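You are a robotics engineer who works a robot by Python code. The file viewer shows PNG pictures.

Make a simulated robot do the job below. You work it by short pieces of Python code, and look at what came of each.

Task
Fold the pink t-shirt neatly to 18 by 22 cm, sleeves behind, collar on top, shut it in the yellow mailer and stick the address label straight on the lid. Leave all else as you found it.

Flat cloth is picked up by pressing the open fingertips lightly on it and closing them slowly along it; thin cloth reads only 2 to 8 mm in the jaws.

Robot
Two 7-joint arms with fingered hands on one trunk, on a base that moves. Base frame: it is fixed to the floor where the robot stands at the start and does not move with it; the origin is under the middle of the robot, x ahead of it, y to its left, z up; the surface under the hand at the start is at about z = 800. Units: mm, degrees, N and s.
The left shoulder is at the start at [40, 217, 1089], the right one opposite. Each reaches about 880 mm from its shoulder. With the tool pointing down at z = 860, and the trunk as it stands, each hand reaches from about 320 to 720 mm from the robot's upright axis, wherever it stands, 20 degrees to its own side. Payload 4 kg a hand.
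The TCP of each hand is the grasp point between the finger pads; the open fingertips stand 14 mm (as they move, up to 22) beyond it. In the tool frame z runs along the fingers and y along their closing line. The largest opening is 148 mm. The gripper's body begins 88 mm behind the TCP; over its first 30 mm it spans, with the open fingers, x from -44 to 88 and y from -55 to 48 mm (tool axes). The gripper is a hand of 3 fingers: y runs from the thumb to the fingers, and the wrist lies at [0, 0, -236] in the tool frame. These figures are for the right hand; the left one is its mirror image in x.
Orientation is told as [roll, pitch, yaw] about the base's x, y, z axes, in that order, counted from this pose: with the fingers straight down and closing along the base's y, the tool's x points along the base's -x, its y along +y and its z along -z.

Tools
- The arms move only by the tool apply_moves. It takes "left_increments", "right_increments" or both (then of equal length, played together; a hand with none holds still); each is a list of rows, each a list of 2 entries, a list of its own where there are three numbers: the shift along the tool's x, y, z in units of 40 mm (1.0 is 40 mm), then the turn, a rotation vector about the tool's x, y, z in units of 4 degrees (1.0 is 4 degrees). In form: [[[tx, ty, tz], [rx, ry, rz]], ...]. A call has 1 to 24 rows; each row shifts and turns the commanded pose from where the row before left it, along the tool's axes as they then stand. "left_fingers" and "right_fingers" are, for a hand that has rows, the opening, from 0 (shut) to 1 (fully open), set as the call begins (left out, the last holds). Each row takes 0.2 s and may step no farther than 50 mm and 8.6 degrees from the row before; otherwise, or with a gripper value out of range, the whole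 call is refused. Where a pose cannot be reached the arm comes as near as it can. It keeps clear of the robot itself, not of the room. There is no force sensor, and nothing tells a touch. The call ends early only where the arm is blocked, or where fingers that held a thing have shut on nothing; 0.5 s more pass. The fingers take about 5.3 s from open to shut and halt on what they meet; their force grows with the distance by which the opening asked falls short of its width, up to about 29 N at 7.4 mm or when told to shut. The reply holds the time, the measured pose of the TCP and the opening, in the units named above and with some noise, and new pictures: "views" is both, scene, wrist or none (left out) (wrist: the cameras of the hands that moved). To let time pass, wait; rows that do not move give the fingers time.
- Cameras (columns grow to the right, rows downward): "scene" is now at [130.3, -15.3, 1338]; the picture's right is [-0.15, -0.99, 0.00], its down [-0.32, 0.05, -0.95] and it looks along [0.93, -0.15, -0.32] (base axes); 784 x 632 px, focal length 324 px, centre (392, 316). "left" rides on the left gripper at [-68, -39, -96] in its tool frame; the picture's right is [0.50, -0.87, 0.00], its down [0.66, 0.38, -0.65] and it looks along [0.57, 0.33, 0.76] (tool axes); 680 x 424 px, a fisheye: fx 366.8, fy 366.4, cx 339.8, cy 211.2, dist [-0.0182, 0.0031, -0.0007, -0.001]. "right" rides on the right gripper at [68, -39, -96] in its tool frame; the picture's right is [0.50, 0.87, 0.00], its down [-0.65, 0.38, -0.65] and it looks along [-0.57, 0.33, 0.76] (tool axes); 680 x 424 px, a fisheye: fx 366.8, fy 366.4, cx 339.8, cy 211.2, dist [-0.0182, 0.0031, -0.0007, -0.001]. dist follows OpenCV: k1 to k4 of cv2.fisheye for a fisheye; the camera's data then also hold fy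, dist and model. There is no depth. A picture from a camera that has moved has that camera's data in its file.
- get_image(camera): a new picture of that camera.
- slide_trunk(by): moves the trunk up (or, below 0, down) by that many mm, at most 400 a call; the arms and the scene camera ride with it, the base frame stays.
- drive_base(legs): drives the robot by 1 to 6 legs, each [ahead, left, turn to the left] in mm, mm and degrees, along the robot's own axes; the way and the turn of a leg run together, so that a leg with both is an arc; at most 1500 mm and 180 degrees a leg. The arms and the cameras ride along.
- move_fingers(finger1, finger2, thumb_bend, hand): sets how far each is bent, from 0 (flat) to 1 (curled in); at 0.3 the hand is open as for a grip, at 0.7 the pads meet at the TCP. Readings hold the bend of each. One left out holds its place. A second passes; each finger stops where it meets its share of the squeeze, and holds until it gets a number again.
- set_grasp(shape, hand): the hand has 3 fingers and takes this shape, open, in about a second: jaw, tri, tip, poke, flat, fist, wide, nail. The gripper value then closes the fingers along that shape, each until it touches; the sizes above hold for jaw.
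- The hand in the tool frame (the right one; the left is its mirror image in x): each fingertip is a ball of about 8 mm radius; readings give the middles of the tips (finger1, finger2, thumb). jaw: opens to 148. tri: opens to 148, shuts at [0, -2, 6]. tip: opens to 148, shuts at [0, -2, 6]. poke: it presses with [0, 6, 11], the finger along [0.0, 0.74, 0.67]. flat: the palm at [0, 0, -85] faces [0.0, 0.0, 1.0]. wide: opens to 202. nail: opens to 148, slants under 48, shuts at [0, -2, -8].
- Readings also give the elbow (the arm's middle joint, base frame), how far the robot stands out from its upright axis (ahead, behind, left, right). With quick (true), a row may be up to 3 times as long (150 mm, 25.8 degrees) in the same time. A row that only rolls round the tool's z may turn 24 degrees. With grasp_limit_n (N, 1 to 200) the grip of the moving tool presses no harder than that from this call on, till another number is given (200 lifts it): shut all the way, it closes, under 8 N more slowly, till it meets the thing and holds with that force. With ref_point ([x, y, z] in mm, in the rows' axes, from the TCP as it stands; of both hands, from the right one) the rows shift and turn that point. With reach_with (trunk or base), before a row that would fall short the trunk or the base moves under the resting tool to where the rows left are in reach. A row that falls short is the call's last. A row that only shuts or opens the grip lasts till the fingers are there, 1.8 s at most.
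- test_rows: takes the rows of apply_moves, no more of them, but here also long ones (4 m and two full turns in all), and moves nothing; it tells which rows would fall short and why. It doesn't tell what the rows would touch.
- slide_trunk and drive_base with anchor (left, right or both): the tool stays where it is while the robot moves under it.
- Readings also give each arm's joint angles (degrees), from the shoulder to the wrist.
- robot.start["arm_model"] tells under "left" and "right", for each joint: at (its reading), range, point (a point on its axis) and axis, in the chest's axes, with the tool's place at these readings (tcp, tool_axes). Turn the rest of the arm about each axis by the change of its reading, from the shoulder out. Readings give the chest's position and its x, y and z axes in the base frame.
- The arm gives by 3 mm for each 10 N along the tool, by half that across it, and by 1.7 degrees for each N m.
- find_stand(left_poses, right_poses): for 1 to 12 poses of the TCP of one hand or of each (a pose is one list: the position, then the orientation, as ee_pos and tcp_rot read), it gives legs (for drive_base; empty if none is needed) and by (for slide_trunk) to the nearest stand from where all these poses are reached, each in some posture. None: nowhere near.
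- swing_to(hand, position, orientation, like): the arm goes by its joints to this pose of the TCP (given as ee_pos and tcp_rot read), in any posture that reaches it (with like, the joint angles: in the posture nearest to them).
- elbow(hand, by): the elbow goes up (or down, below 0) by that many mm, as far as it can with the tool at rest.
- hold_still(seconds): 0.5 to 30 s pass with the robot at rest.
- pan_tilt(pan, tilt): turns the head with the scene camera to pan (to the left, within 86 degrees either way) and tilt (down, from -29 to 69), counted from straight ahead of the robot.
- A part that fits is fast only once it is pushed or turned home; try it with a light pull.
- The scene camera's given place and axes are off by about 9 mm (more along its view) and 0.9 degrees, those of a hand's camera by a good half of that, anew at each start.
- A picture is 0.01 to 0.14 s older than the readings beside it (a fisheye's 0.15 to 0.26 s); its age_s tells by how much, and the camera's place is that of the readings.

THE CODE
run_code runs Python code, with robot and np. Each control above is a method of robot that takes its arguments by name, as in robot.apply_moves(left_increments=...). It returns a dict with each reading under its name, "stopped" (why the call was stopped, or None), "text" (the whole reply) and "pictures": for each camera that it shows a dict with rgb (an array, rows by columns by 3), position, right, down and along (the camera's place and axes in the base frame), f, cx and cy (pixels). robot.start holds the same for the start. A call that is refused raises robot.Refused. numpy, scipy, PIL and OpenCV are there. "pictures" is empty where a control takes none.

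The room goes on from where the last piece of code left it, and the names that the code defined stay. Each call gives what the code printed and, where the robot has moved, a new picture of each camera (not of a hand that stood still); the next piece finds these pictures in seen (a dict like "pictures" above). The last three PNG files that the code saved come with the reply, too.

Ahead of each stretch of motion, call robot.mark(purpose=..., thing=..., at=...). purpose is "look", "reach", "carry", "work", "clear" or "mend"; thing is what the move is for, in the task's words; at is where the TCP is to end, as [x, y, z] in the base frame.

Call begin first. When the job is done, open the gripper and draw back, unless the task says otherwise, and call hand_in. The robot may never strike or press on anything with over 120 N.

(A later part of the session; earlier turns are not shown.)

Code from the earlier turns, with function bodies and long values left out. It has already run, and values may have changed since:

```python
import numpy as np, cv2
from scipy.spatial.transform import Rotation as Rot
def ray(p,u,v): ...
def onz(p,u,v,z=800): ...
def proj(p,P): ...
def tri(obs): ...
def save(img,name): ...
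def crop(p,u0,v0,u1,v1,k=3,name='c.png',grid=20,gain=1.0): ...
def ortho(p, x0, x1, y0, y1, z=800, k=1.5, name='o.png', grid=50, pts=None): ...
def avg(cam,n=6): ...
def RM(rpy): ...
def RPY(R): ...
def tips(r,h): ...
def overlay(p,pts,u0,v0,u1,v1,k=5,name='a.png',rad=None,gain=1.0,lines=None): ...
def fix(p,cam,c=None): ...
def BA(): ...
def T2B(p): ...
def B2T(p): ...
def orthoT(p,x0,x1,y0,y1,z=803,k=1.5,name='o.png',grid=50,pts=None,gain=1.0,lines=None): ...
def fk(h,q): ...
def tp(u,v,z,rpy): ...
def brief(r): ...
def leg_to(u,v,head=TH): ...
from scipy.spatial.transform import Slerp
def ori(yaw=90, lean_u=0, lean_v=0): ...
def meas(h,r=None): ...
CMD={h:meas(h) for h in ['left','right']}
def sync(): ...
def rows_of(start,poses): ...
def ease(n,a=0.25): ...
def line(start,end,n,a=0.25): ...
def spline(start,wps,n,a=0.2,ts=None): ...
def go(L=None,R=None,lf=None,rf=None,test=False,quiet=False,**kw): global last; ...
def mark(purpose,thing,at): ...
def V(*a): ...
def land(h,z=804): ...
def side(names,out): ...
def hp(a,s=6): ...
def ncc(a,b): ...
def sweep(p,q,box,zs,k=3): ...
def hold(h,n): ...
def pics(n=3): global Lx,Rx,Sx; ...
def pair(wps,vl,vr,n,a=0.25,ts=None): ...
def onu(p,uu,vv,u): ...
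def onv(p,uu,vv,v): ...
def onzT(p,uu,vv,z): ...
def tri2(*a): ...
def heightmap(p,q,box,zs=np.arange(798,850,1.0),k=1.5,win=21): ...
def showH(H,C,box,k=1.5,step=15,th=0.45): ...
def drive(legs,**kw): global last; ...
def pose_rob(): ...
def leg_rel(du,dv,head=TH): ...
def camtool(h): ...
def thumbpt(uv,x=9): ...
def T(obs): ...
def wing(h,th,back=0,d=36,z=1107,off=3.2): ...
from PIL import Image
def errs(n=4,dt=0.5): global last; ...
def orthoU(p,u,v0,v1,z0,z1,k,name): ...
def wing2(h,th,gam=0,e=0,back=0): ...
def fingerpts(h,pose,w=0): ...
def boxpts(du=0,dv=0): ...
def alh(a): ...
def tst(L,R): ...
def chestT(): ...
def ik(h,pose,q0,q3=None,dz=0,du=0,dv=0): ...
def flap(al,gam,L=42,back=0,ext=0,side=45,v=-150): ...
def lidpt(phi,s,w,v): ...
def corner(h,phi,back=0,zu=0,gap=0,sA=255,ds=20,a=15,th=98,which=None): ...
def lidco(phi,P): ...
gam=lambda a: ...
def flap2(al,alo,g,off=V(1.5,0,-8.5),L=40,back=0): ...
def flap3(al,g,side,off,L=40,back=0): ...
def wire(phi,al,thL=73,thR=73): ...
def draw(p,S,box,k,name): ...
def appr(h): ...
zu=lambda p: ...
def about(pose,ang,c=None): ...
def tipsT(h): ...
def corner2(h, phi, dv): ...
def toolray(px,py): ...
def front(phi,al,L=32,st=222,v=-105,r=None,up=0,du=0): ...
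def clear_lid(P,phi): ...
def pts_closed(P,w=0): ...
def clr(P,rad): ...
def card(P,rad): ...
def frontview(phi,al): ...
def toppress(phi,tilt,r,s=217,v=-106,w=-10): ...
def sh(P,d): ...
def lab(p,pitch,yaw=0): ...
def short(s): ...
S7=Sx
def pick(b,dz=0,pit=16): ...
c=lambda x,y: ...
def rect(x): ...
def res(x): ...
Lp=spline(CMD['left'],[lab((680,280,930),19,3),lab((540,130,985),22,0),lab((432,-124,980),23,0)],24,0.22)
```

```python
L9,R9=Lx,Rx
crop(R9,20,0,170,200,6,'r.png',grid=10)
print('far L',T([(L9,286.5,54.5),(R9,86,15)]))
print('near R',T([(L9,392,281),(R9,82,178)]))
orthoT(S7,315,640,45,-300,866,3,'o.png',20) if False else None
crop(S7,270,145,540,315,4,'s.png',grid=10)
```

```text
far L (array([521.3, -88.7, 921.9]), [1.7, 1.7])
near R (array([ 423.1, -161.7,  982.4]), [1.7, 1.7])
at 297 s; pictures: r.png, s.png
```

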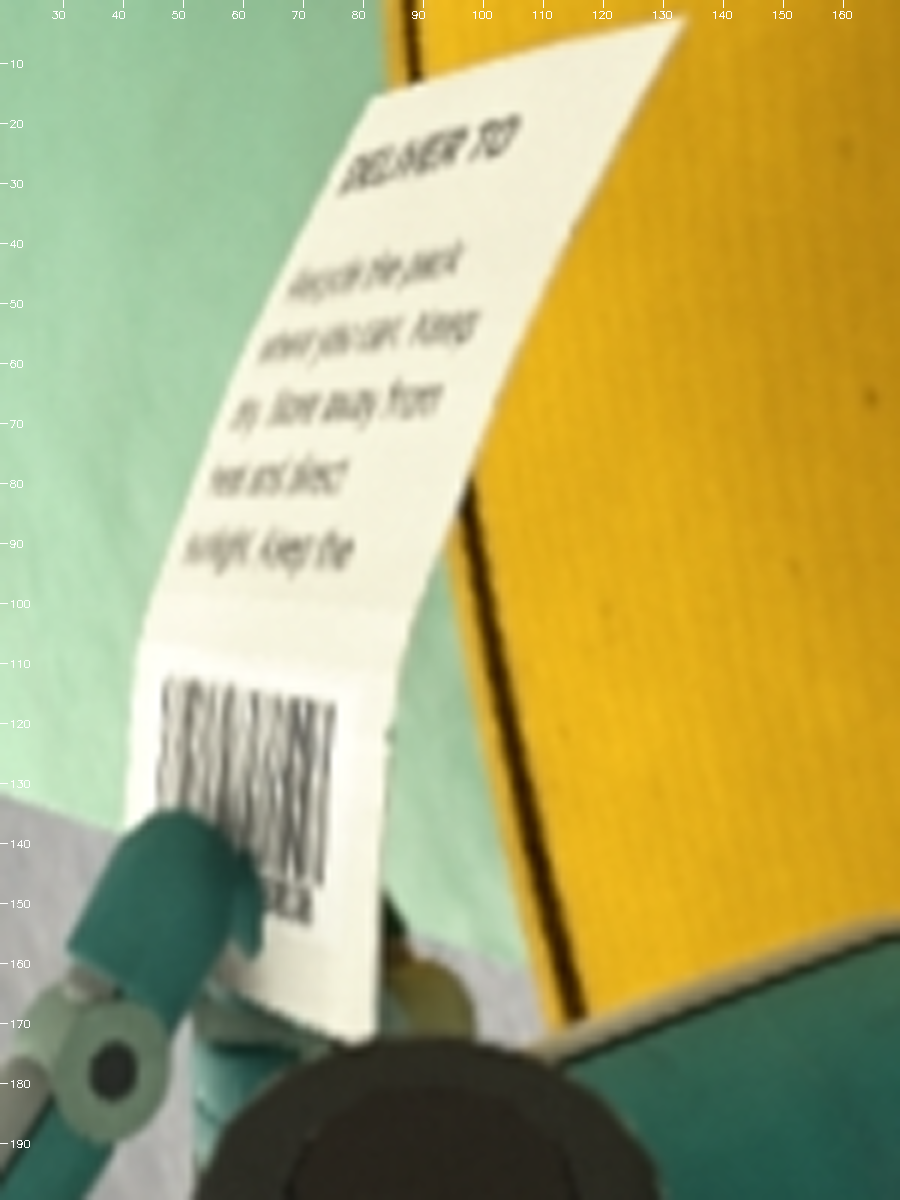

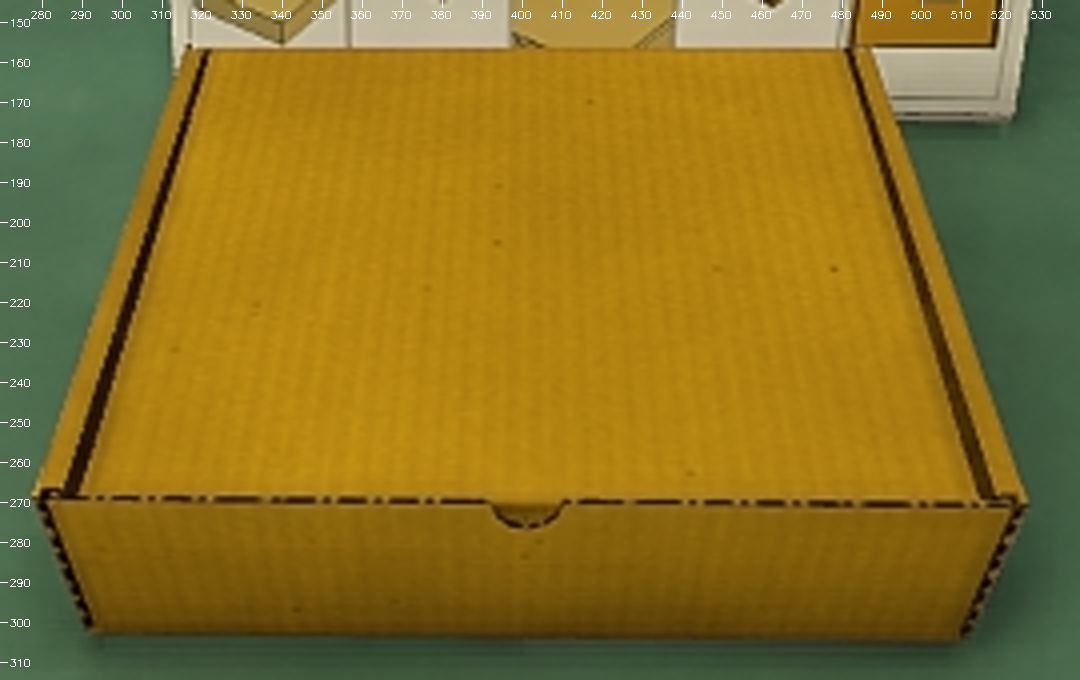

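```python
fl,e=T([(L9,286.5,54.5),(R9,81,15.2)]); print('far L',fl,e)
nr,e=T([(L9,392,281),(R9,82,173)]); print('near R',nr,e)
print('far R',onzT(R9,133.8,1.3,fl[2]), 'near L',onzT(L9,286.5,134,nr[2]))
q=[onzT(S7,*x,866) for x in ((316.5,155.5),(487,156),(526.5,270),(277,267.5))]; print(np.round(q,1)); q=np.array(q)
print('centre',q.mean(0),'yaw',np.degrees(np.arctan2((q[0]+q[1]-q[2]-q[3])[1],(q[0]+q[1]-q[2]-q[3])[0])),np.degrees(np.arctan2(-(q[0]+q[3]-q[1]-q[2])[0],(q[0]+q[3]-q[1]-q[2])[1])))
print('gap R (right cam)',[np.round(onzT(R9,x,y,865),1) for x,y in ((323.5,5),(322.5,80),(321,170))])
print('gap L (right cam)',[np.round(onzT(R9,x,y,865),1) for x,y in ((88,5),(98.5,85),(114,165))])
print('gap L (left cam)',[np.round(onzT(L9,x,y,865),1) for x,y in ((3,76),(45,37),(90,2))])
print('gap R (left cam)',[np.round(onzT(L9,x,y,865),1) for x,y in ((287,421),(310,365))])
print('front (left cam)',[np.round(onzT(L9,x,y,864),1) for x,y in ((3,322),(50,354),(108,393))],'rear',[np.round(onzT(L9,x,y,866),1) for x,y in ((266,3),(300,53),(345,125))])
```

```text
far L [521.  -87.7 924.5] [0.2, 0.2]
near R [ 425.2 -162.9  981.5] [0.4, 0.4]
far R [ 520.1 -165.7  924.5] near L [427.6 -88.4 981.5]
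[[ 615.3   20.2  866. ]
 [ 613.1 -277.   866. ]
 [ 330.2 -278.4  866. ]
 [ 331.8   21.7  866. ]]
centre [ 472.6 -128.4  866. ] yaw -0.008005705905086211 -0.3659857369808942
gap R (right cam) [array([ 506.7, -268.6,  865. ]), array([ 459. , -268.9,  865. ]), array([ 395.6, -268.6,  865. ])]
gap L (right cam) [array([535.1,  11.8, 865. ]), array([443.1,   8.6, 865. ]), array([343.7,  11.3, 865. ])]
gap L (left cam) [array([413.9,   7.9, 865. ]), array([445.2,  10. , 865. ]), array([480.8,  12.4, 865. ])]
gap R (left cam) [array([ 362.7, -271.6,  865. ]), array([ 411.6, -270.9,  865. ])]
front (left cam) [array([329.3, -70. , 864. ]), array([330.4, -98.3, 864. ]), array([ 328.6, -135.9,  864. ])] rear [array([611.7, -58.5, 866. ]), array([ 611.3, -111.7,  866. ]), array([ 608.3, -191.4,  866. ])]
at 297 s; pictures: none, as the robot has not moved
```

```python
Lp=line(CMD['left'],lab((442.5,-126.9,929),23,0.5),8,0.35)
Rp=line(CMD['right'],(V(503,-225,945),ori(150,2,14)),8,0.35)
t=go(Lp,Rp,test=True)
if 'every row is in reach' in t['text']:
    go(Lp,Rp,rf=(33-8)/74)
    last=robot.hold_still(seconds=0.6)
    pics(4); crop(Rx,60,0,400,260,3,'r.png'); crop(Lx,220,0,460,300,3,'l.png')
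```

```text
left_increments max step 8.650533572745285 0.08293838862559648
right_increments max step 20.350061562597585 2.089863120463693
every row is in reach
left fingertips at the last pose, as now bent (base frame): [[401.0, -233.0, 922.0], [397.0, -243.0, 922.0], [404.0, -239.0, 932.0]]
right fingertips at the last pose, as now bent (base frame): [[437.0, -378.0, 932.0], [396.0, -338.0, 937.0], [452.0, -323.0, 946.0]]
left at [ 443.  -126.4  926.8] err [ 0.5  0.5 -2.2] rot err [ 0.3 -0.4  0.1] w 0.0 tips [[-5.3, 3.3, 5.7], [4.8, 3.6, 5.1], [-0.4, -7.4, 6.4]] q [132.1, 3.6, -115.9, 132.4, -161.2, 108.3, 100.3]
right at [ 503.  -225.7  944.3] err [-0.  -0.7 -0.7] rot err [-0.1 -0.1  0. ] w 49.6 tips [[29.7, 17.4, 6.0], [-29.1, 17.3, 6.4], [0.2, -33.0, 5.9]] q [116.4, 25.2, -95.5, 74.7, -96.4, 108.8, -43.5]
t 298.9 chest z 957.8 stopped None
at 300 s; pictures: scene, right, left, r.png, l.png
```

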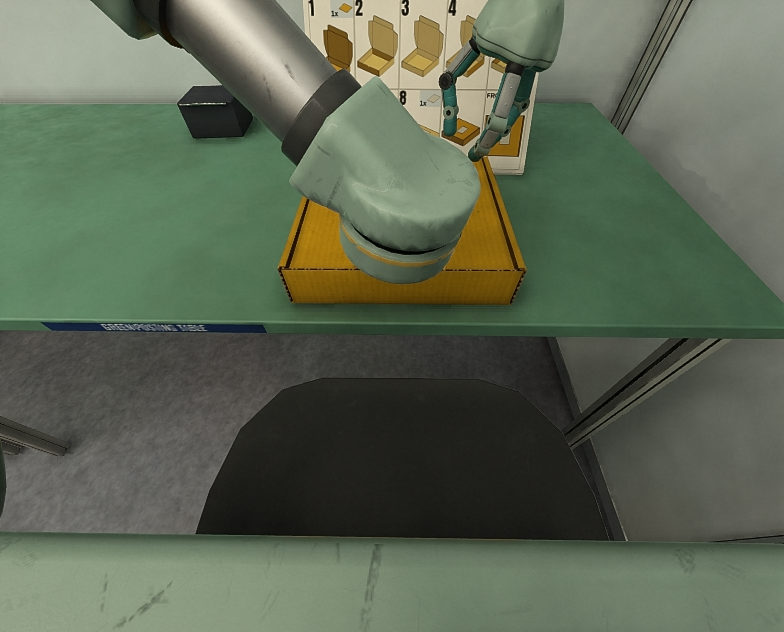

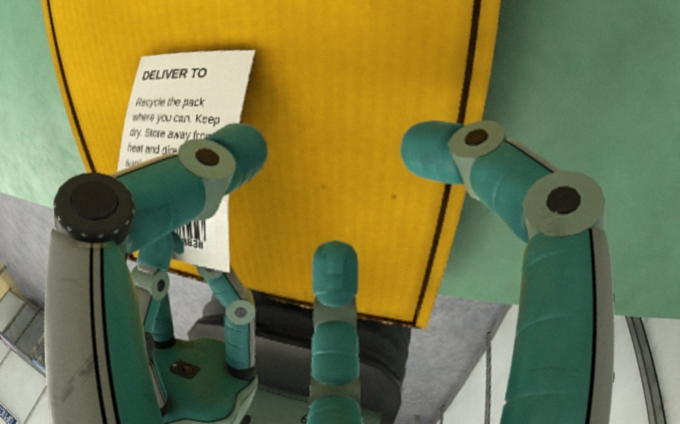

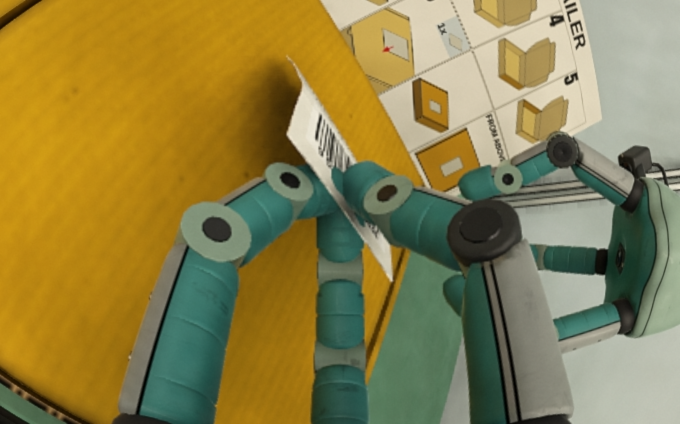

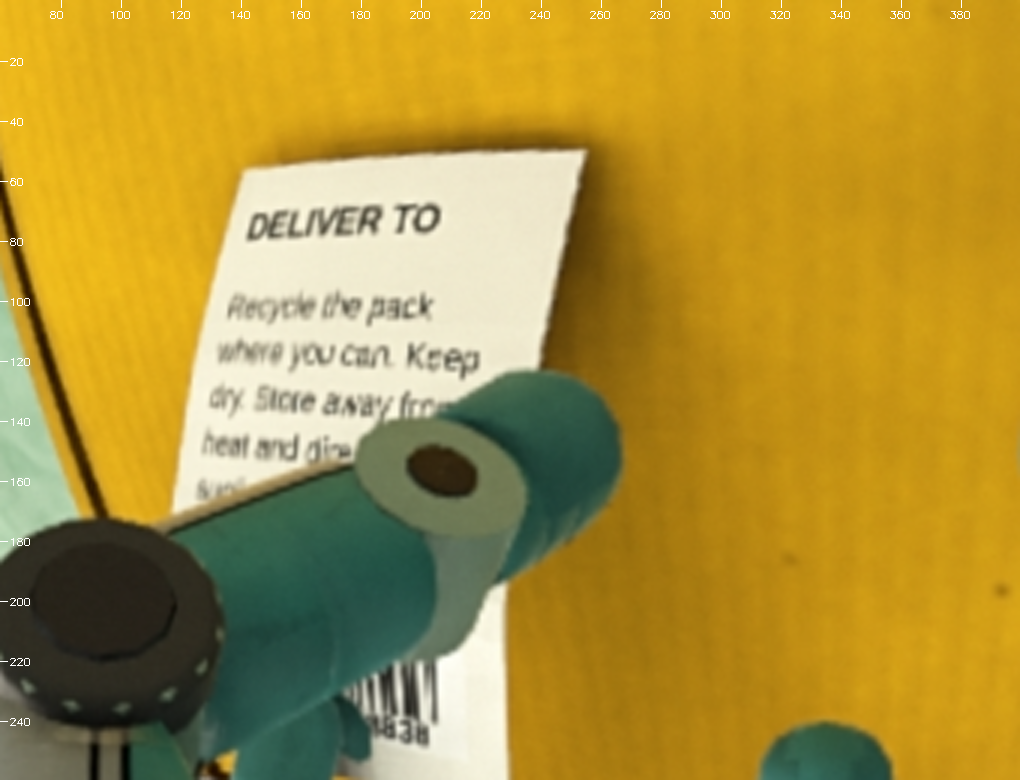

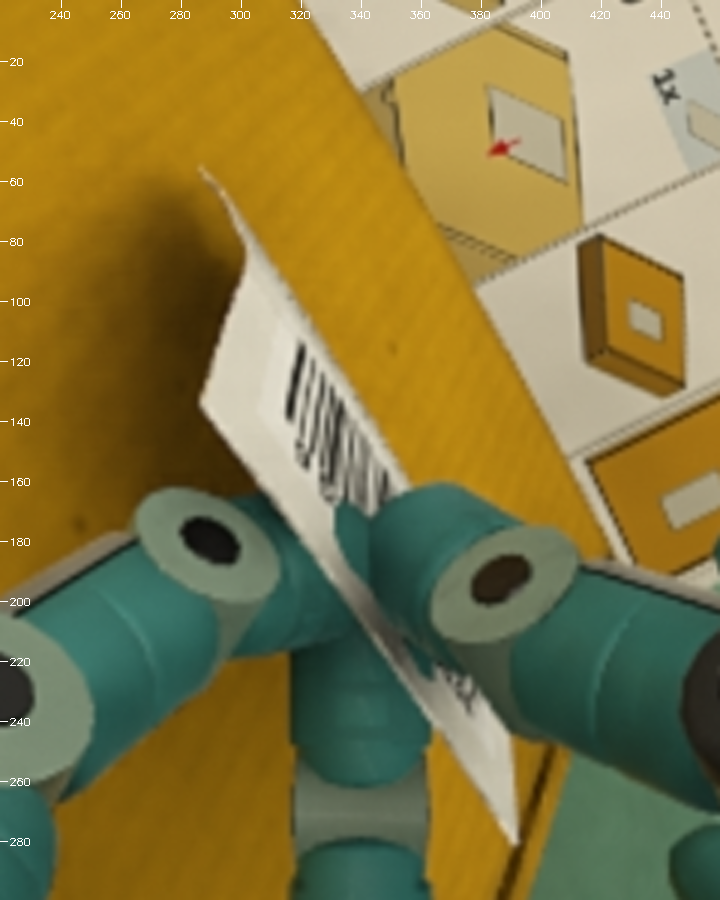

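```python
fl,e=T([(Lx,286,54.5),(Rx,141,55.5)]); print('far L',fl,e)
print('far R',onzT(Rx,255.5,49,fl[2]))
nr,e=T([(Lx,392,281),(Rx,229.5,272)]); print('near R',nr,e)
print('gaps',[np.round(onzT(Rx,x,y,865),1) for x,y in ((49,5),(60,70),(93,168),(476,5),(462,120),(416,324))])
def laid(h,pit):
    # TCP for pinch height h over the lid with the far edge at u=531
    L_=101.5; du=np.sqrt(L_**2-(h)**2)-0.0
    tipu=531-du; return lab((tipu-6*np.cos(np.radians(pit))-0.5,-126.9,865.5+h+2.2),pit,0.5)
print(laid(53,23)[0],laid(21,27)[0])
Lp=[lab((442.5,-126.9,923),23,0.5)]+[laid(h,p) for h,p in ((48,23.5),(41,24.5),(34,25.5),(28,26.5),(24,27),(22,27))]
for P in Lp[-1:]: print([np.round(x[0][2]-x[1]-2.2) for x in pts_closed(P)])
Rp=spline(CMD['right'],[(V(504.5,-140,915),ori(150,0,2)),(V(505,-128,886),ori(150))],7,0.3)
print(short(tst(Lp+[Lp[-1]]*7,hold('right',7)+Rp)))
```

```text
far L [531.6 -89.1 873. ] [0.3, 0.3]
far R [ 531.9 -165.8  873. ]
near R [ 435.9 -165.   931.1] [0.4, 0.4]
gaps [array([581.1,  11.2, 865. ]), array([527.4,  14.2, 865. ]), array([436.9,  10. , 865. ]), array([ 559.6, -267.3,  865. ]), array([ 501.9, -268.5,  865. ]), array([ 329.9, -270.1,  865. ])]
[ 438.4 -126.9  920.7] [ 425.9 -126.9  888.7]
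[np.float64(873.0), np.float64(878.0), np.float64(876.0), np.float64(890.0), np.float64(873.0), np.float64(878.0), np.float64(876.0), np.float64(890.0), np.float64(884.0), np.float64(907.0), np.float64(937.0), np.float64(943.0)]
every row is in reach
at 300 s; pictures: scene
```

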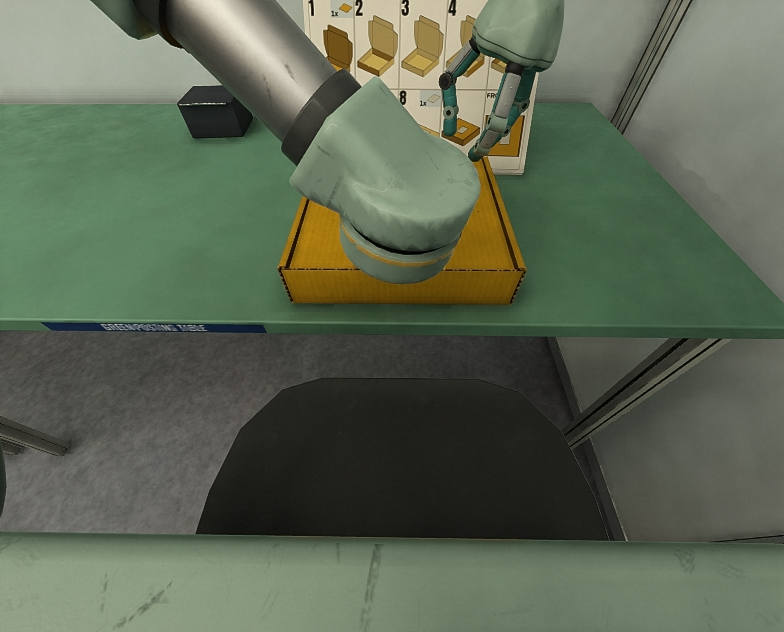

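```python
def laid(h,pit):
    L_=99+2.5*(53-h)/31; du=np.sqrt(L_**2-h**2)
    return lab((531.5-du-6*np.cos(np.radians(pit))-0.5,-127.9,865.5+h+2.2),pit,0.5)
Lp=[lab((442.3,-127.7,926),23,0.5),lab((442.2,-127.9,921),23,0.5)]+[laid(h,p) for h,p in ((47,23.5),(40,24.5),(33,25.5),(27,26.5),(23.5,27),(22,27))]
print([np.round(p[0],1).tolist() for p in Lp])
Rp=hold('right',2)+spline(CMD['right'],[(V(506,-145,925),ori(150,0,2)),(V(506,-128,893),ori(150))],10,0.3)
Lp=Lp+[Lp[-1]]*4
t=go(Lp,Rp,test=True)
if 'every row is in reach' in t['text']:
    go(Lp,Rp)
    pics(3); crop(Rx,150,0,520,300,3,'r.png'); crop(Lx,220,0,520,300,3,'l.png')
    print(np.round(tipsT('right'),1))
```

```text
[[442.3, -127.7, 926.0], [442.2, -127.9, 921.0], [437.8, -127.9, 914.7], [433.8, -127.9, 907.7], [430.5, -127.9, 900.7], [428.2, -127.9, 894.7], [427.0, -127.9, 891.2], [426.6, -127.9, 889.7]]
left_increments max step 8.052472818131772 1.0000000000000002
right_increments max step 15.73694284225321 2.086430126449149
every row is in reach
left fingertips at the last pose, as now bent (base frame): [[385.0, -230.0, 882.0], [382.0, -239.0, 883.0], [389.0, -236.0, 892.0]]
right fingertips at the last pose, as now bent (base frame): [[464.0, -287.0, 886.0], [423.0, -246.0, 886.0], [479.0, -232.0, 886.0]]
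left at [ 427.8 -127.7  887.6] err [ 1.3  0.2 -2.1] rot err [ 0.4 -0.5 -0. ] w 0.0 tips [[-5.3, 3.3, 5.7], [4.8, 3.6, 5.1], [-0.4, -7.4, 6.4]] q [130.7, 0.3, -118.5, 134.2, -159.6, 106.5, 106.5]
right at [ 506.3 -127.8  891.9] err [ 0.3  0.2 -1.1] rot err [ 0. -0. -0.] w 49.6 tips [[29.7, 17.4, 6.0], [-29.1, 17.3, 6.4], [0.2, -33.0, 5.9]] q [114.7, 4.2, -103.0, 62.1, -100.4, 112.7, -41.1]
t 303.3 chest z 957.7 stopped None
[[ 523.4 -157.7  885.9]
 [ 472.5 -128.2  885.5]
 [ 523.   -99.3  886. ]]
at 303 s; pictures: scene, right, left, r.png, l.png
```

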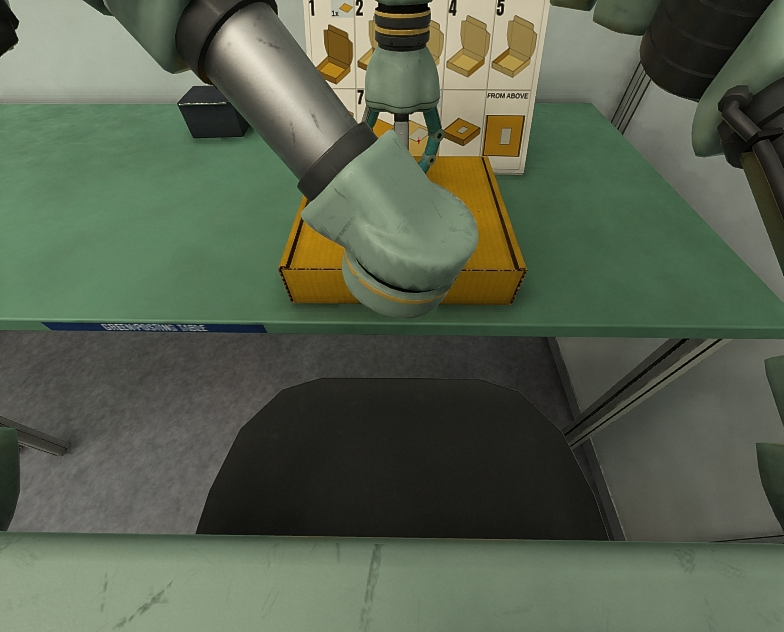

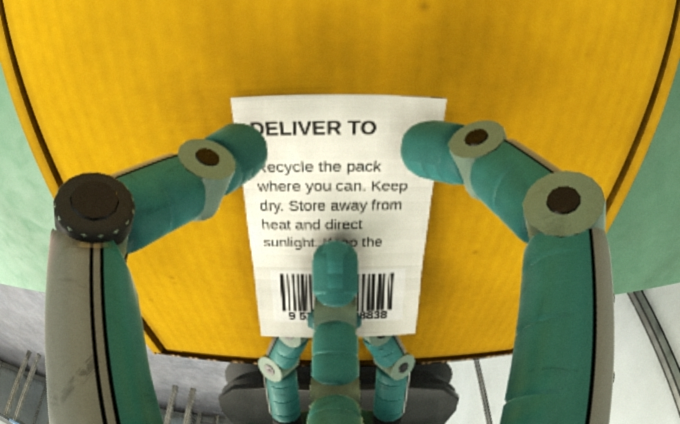

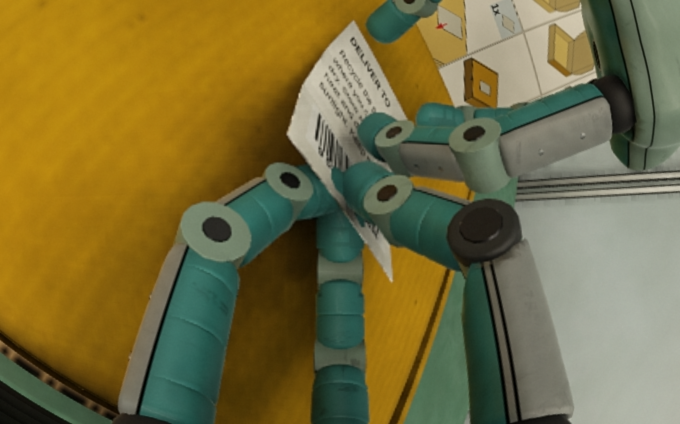

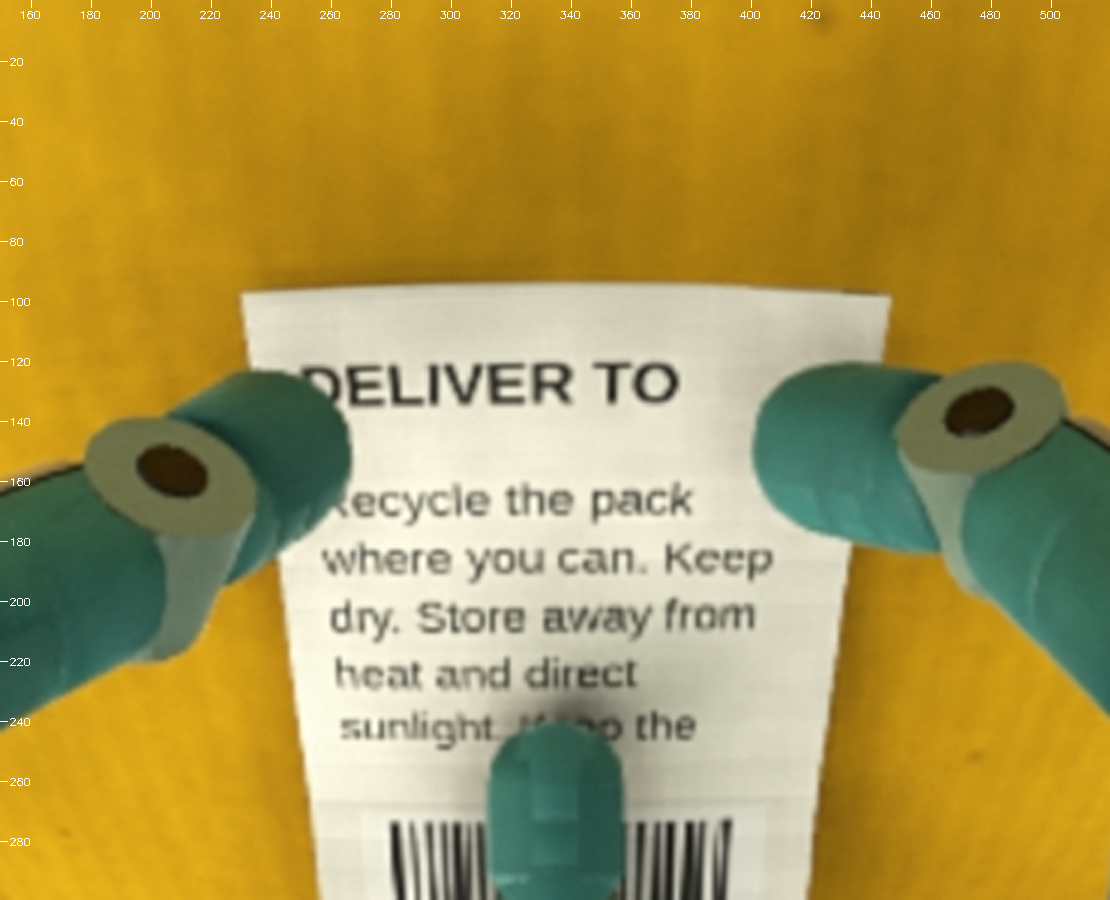

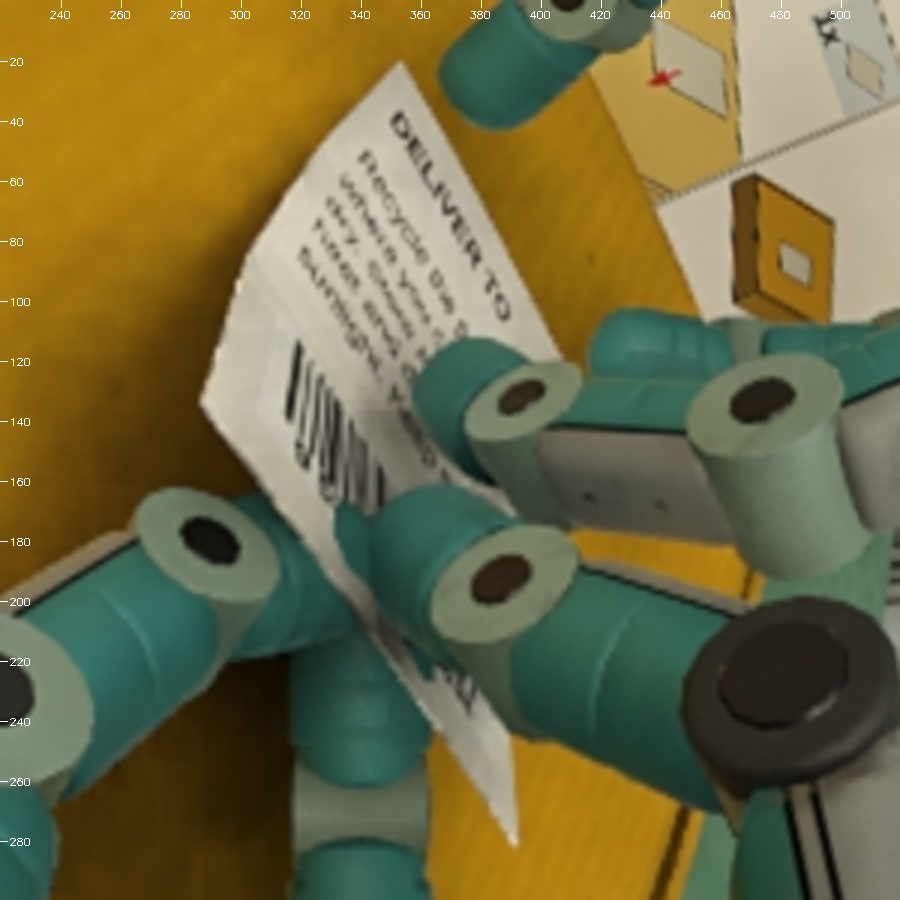

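```python
a,e=T([(Lx,353,19),(Rx,230,97)]); print('far L',a,e)
b_=onzT(Rx,446.5,98,a[2]); print('far R',b_)
nr,e=T([(Lx,392,281),(Rx,416.5,334)]); print('near R',nr,e); nl,e=T([(Lx,286,134),(Rx,260,335)]); print('near L',nl,e)
print('edge yaw',np.degrees(np.arctan2(-(a-b_)[0],(a-b_)[1])),'axis yaw',np.degrees(np.arctan2((a+b_-nr-nl)[1],(a+b_-nr-nl)[0])))
print('gaps',[np.round(onzT(Rx,x,y,865),1) for x,y in ((8,30),(25,110),(42,165),(160,350),(675,35),(655,115),(632,170))])
```

```text
far L [530.7 -90.5 866.4] [0.8, 0.8]
far R [ 530.5 -165.5  866.4]
near R [ 420.8 -166.   892.8] [0.5, 0.5]
near L [420.9 -89.9 894.1] [1.0, 1.0]
edge yaw -0.13054423223887662 axis yaw -0.0076452452214572615
gaps [array([576.7,  10.3, 865. ]), array([537.7,  14.9, 865. ]), array([507.1,  18.7, 865. ]), array([331.7,  13.6, 865. ]), array([ 576.2, -271.1,  865. ]), array([ 535.8, -274.4,  865. ]), array([ 504. , -274.2,  865. ])]
at 303 s; pictures: none, as the robot has not moved
```

```python
def pairpose(u,z,lean,v=-128.2,r=33.5):
    R=ori(150,lean,0); m=(V(0.866*r,0.5*r,6)+V(0,-r,6))/2
    return V(u,v,z)-R@m,R
Rp=[pairpose(522.5,882,-3),pairpose(522.5,877,-7),pairpose(522.5,873.5,-9),pairpose(522.5,871.3,-9)]
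print(short(tst(None,Rp)))
mark('work','press the address label on the lid',Rp[-1][0])
go(None,Rp); errs(1); print(np.round(tipsT('right'),1))
pics(2); crop(Lx,220,0,520,300,3,'l.png')
```

```text
every row is in reach
right at [ 508.  -128.   882.7] err [1.1 0.2 2.9] rot err [-0.1 -0.4 -0. ] w 50.4 tips [[29.7, 17.4, 6.0], [-29.1, 17.3, 6.4], [0.1, -32.8, 6.2]] q [112.8, -1.2, -107.9, 47.5, -97.3, 122.1, -55.6]
t 304.5 chest z 957.8 stopped None
t 305.0 {'left': [1.2, 0.06, -2.2], 'right': [1.16, 0.13, 2.75]} {'left': [0.0, 0.0, 0.0], 'right': [0.0, 0.0, 0.0]}
[[ 524.  -158.   874.2]
 [ 473.6 -128.5  881.3]
 [ 523.4  -99.7  874. ]]
at 305 s; pictures: scene, right, l.png
```

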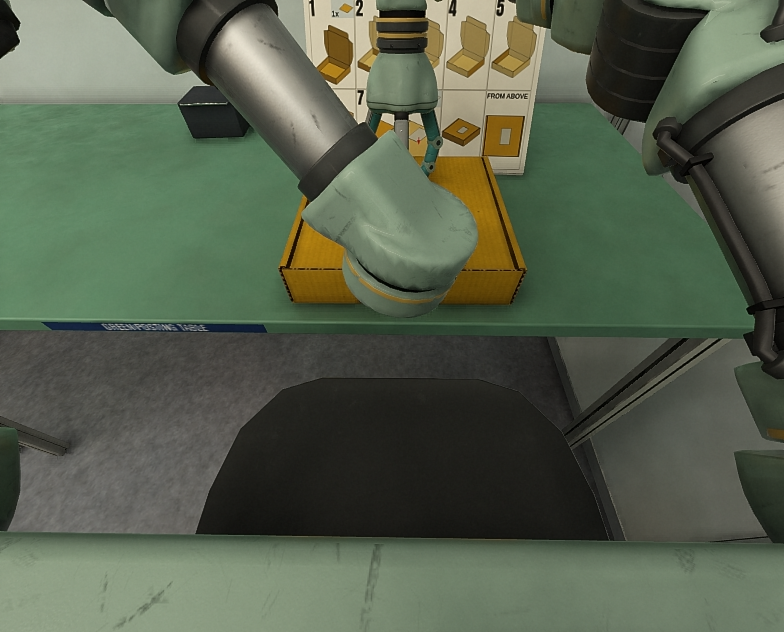

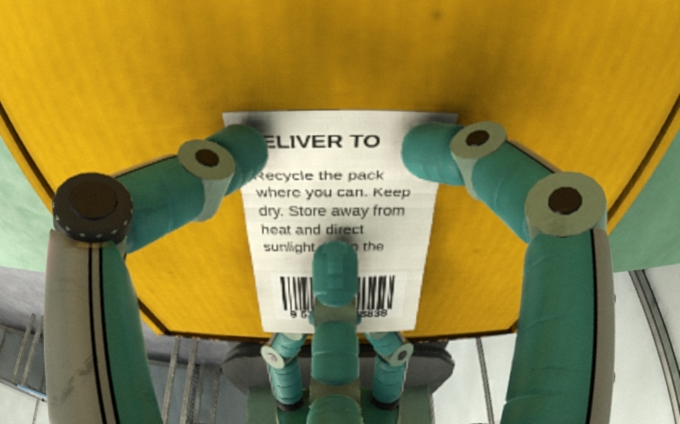

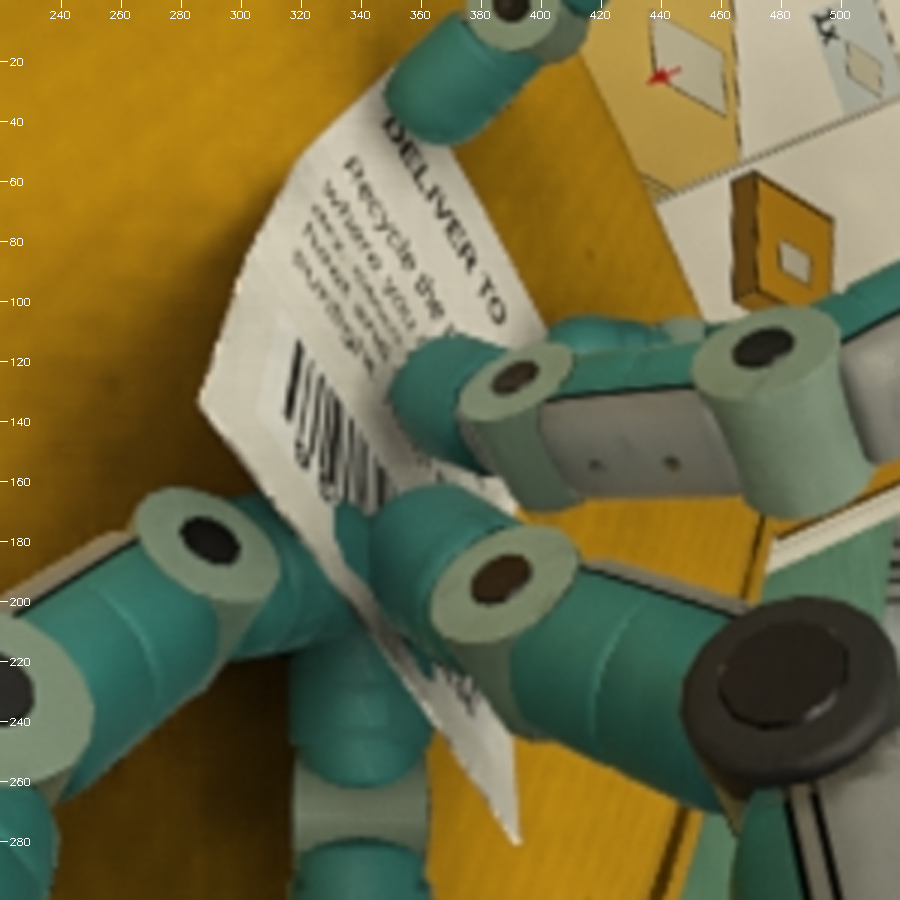

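```python
w1=lab((410,-127.5,890.5),30,0); w2=lab((390,-120,895),36,-2); 
hR=ori(90,28,-28)
w3=(V(392,-60,912),Slerp([0,1],Rot.from_matrix([w2[1],hR]))(0.65).as_matrix()); w4=(V(420,-18,895),hR)
Lp=hold('left',4)+spline(CMD['left'],[w1,w2,w3,w4],14,0.25)
t=go(Lp,None,test=True)
print([round(min(x[0][2]-x[1] for x in pts_closed(P,8))-2.1-865) for P in Lp])
```

```text
left_increments max step 14.321497002386943 4.5494305311790635
every row is in reach
left fingertips at the last pose, as now bent (base frame): [[403.0, -125.0, 885.0], [399.0, -132.0, 890.0], [411.0, -130.0, 892.0]]
[5, 5, 5, 5, 5, 5, 7, 10, 13, 17, 20, 23, 24, 22, 18, 12, 8, 5]
at 305 s; pictures: scene
```

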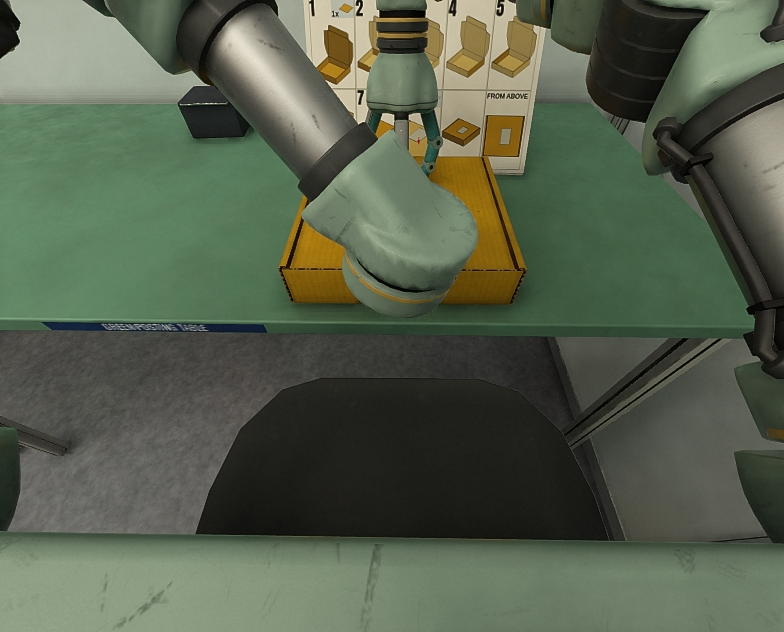

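```python
Lp=hold('left',4)+spline(CMD['left'],[w1,w2],7,0.35)
mark('clear','address label',w2[0])
go(Lp,None,lf=0.11,grasp_limit_n=200)
pics(3); crop(Rx,150,60,520,400,3,'r.png')
```

```text
left at [ 390.8 -119.5  893.3] err [ 0.8  0.5 -1.7] rot err [ 0.3 -0.5  0.1] w 15.0 tips [[-13.4, 8.1, 5.8], [15.0, 7.3, 6.5], [0.1, -15.7, 6.3]] q [131.1, 6.7, -110.0, 137.7, -148.0, 102.5, 100.9]
t 308.6 chest z 957.8 stopped None
at 309 s; pictures: scene, left, r.png
```

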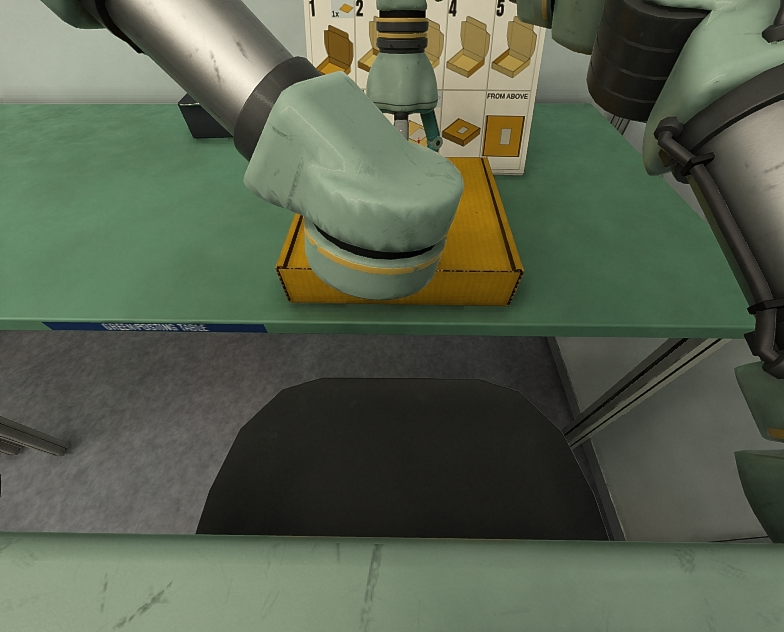

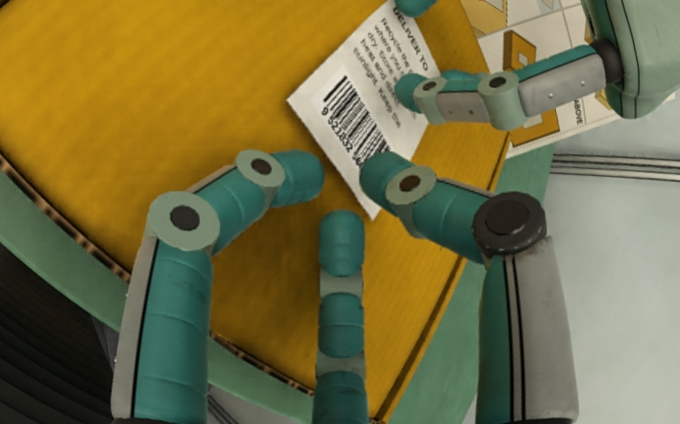

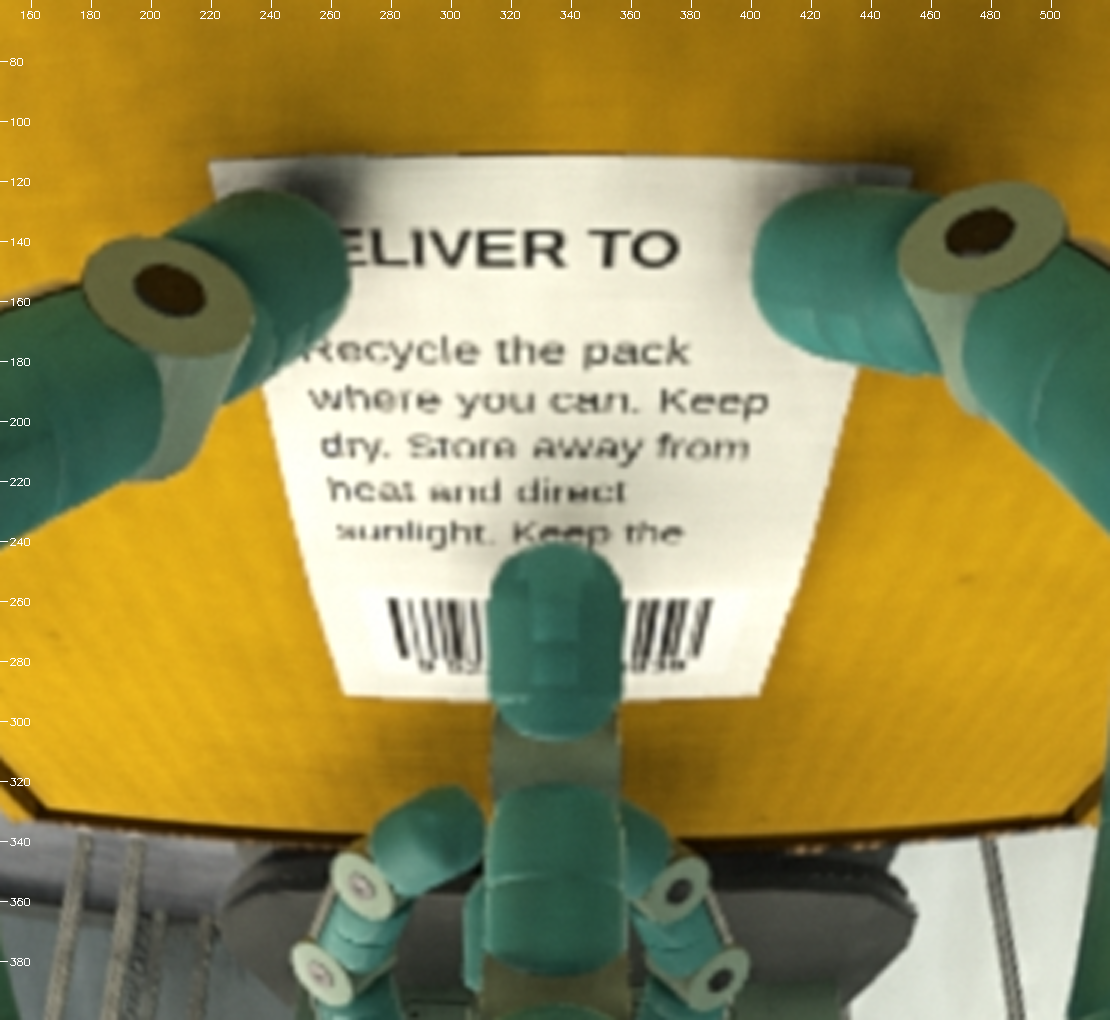

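```python
tl=np.array(last['left_fingertips'])
low=min((hR@x)[2] for x in tl); il=int(np.argmin([(hR@x)[2] for x in tl])); print(low,il,[np.round(hR@x,1) for x in tl])
zc=864+8-low   # TCP height at first touch
w4=(V(405,-16,zc+9),hR); w5=(V(405,-16,zc-2),hR)
Lp=spline(CMD['left'],[(V(392,-65,907),w3[1]),w4,w5],12,0.3)
print(zc,[round(min(x[0][2]-x[1] for x in pts_closed(P,8))-1.7-864) for P in Lp])
t=go(Lp,None,test=True)
if 'every row is in reach' in t['text']:
    mark('reach','yellow mailer (to hold it still)',w5[0])
    go(Lp,None); errs(1); print(np.round(tipsT('left'),1))
```

```text
-14.159320874230255 0 [array([ -3. ,   8.3, -14.2]), array([ -5.3, -17. ,  -1.5]), array([16.7, -1.1,  2.3])]
886.1593208742303 [13, 15, 17, 19, 20, 20, 20, 18, 14, 10, 4, -4]
left_increments max step 17.42163632518556 4.567165261221692
every row is in reach
left fingertips at the last pose, as now bent (base frame): [[387.0, -111.0, 868.0], [378.0, -134.0, 881.0], [404.0, -125.0, 885.0]]
left at [404.7 -15.3 884.4] err [-0.3  0.7  0.2] rot err [ 0.5 -0.2  0.1] w 15.0 tips [[-11.1, 5.6, 5.2], [15.0, 7.3, 6.5], [0.1, -15.7, 6.3]] q [116.7, 51.4, -98.9, 131.8, -113.3, 66.5, 68.4]
t 311.7 chest z 957.4 stopped None
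t 312.2 {'left': [0.01, 0.5, 0.34], 'right': [0.25, 0.82, 2.85]} {'left': [0.0, 0.0, 0.0], 'right': [0.0, 0.0, 0.0]}
[[402.6  -8.1 873. ]
 [399.8 -32.5 882.8]
 [421.7 -16.6 886.8]]
at 312 s; pictures: scene, left
```

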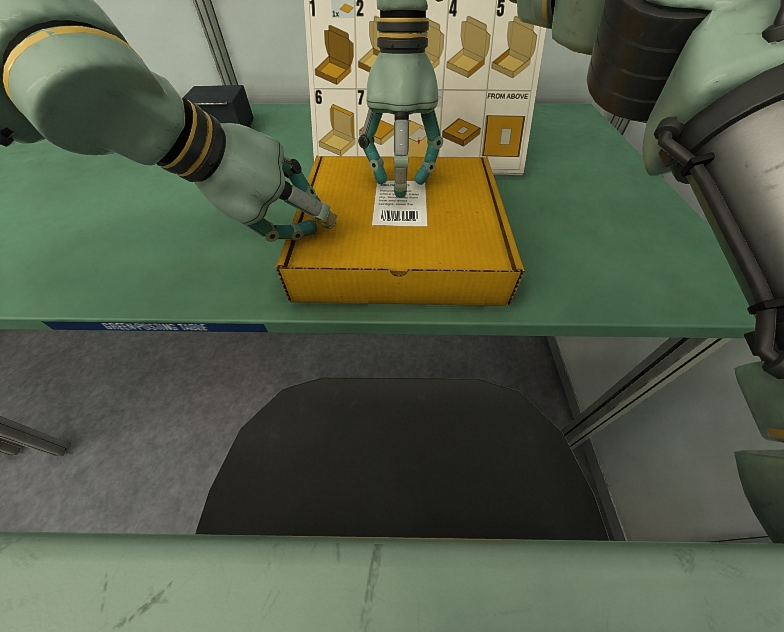

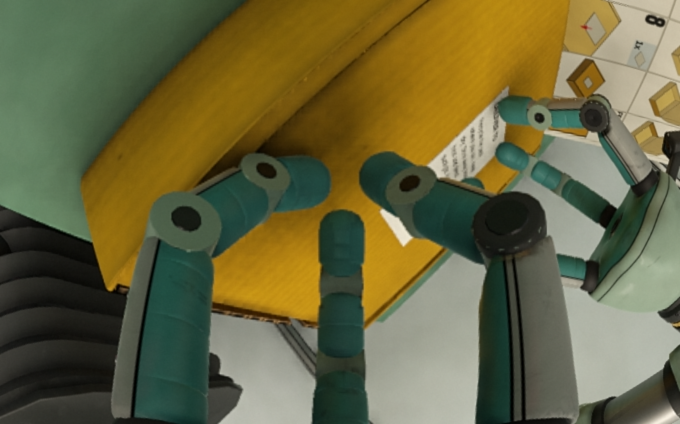

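```python
pics(5)
orthoT(Sx,315,635,45,-300,865.5,3,'o.png',20)
crop(Sx,350,165,450,240,9,'s.png',grid=10)
```

```text
Traceback (most recent call last):
  File "code141", line 2, in <module>
    orthoT(Sx,315,635,45,-300,865.5,3,'o.png',20)
    ~~~~~~^^^^^^^^^^^^^^^^^^^^^^^^^^^^^^^^^^^^^^^
  File "code7", line 17, in orthoT
    c=cv2.remap(np.ascontiguousarray(p['rgb']),uv[...,0],uv[...,1],cv2.INTER_CUBIC)
cv2.error: OpenCV(4.12.0) /io/opencv/modules/imgproc/src/imgwarp.cpp:1703: error: (-215:Assertion failed) !_map1.empty() in function 'remap'
at 312 s; pictures: none, as the robot has not moved
```

```python
orthoT(Sx,315,635,-300,45,865.5,3,'o.png',20)
crop(Sx,350,165,450,240,9,'s.png',grid=10)
```

```text
at 312 s; pictures: o.png, s.png
```

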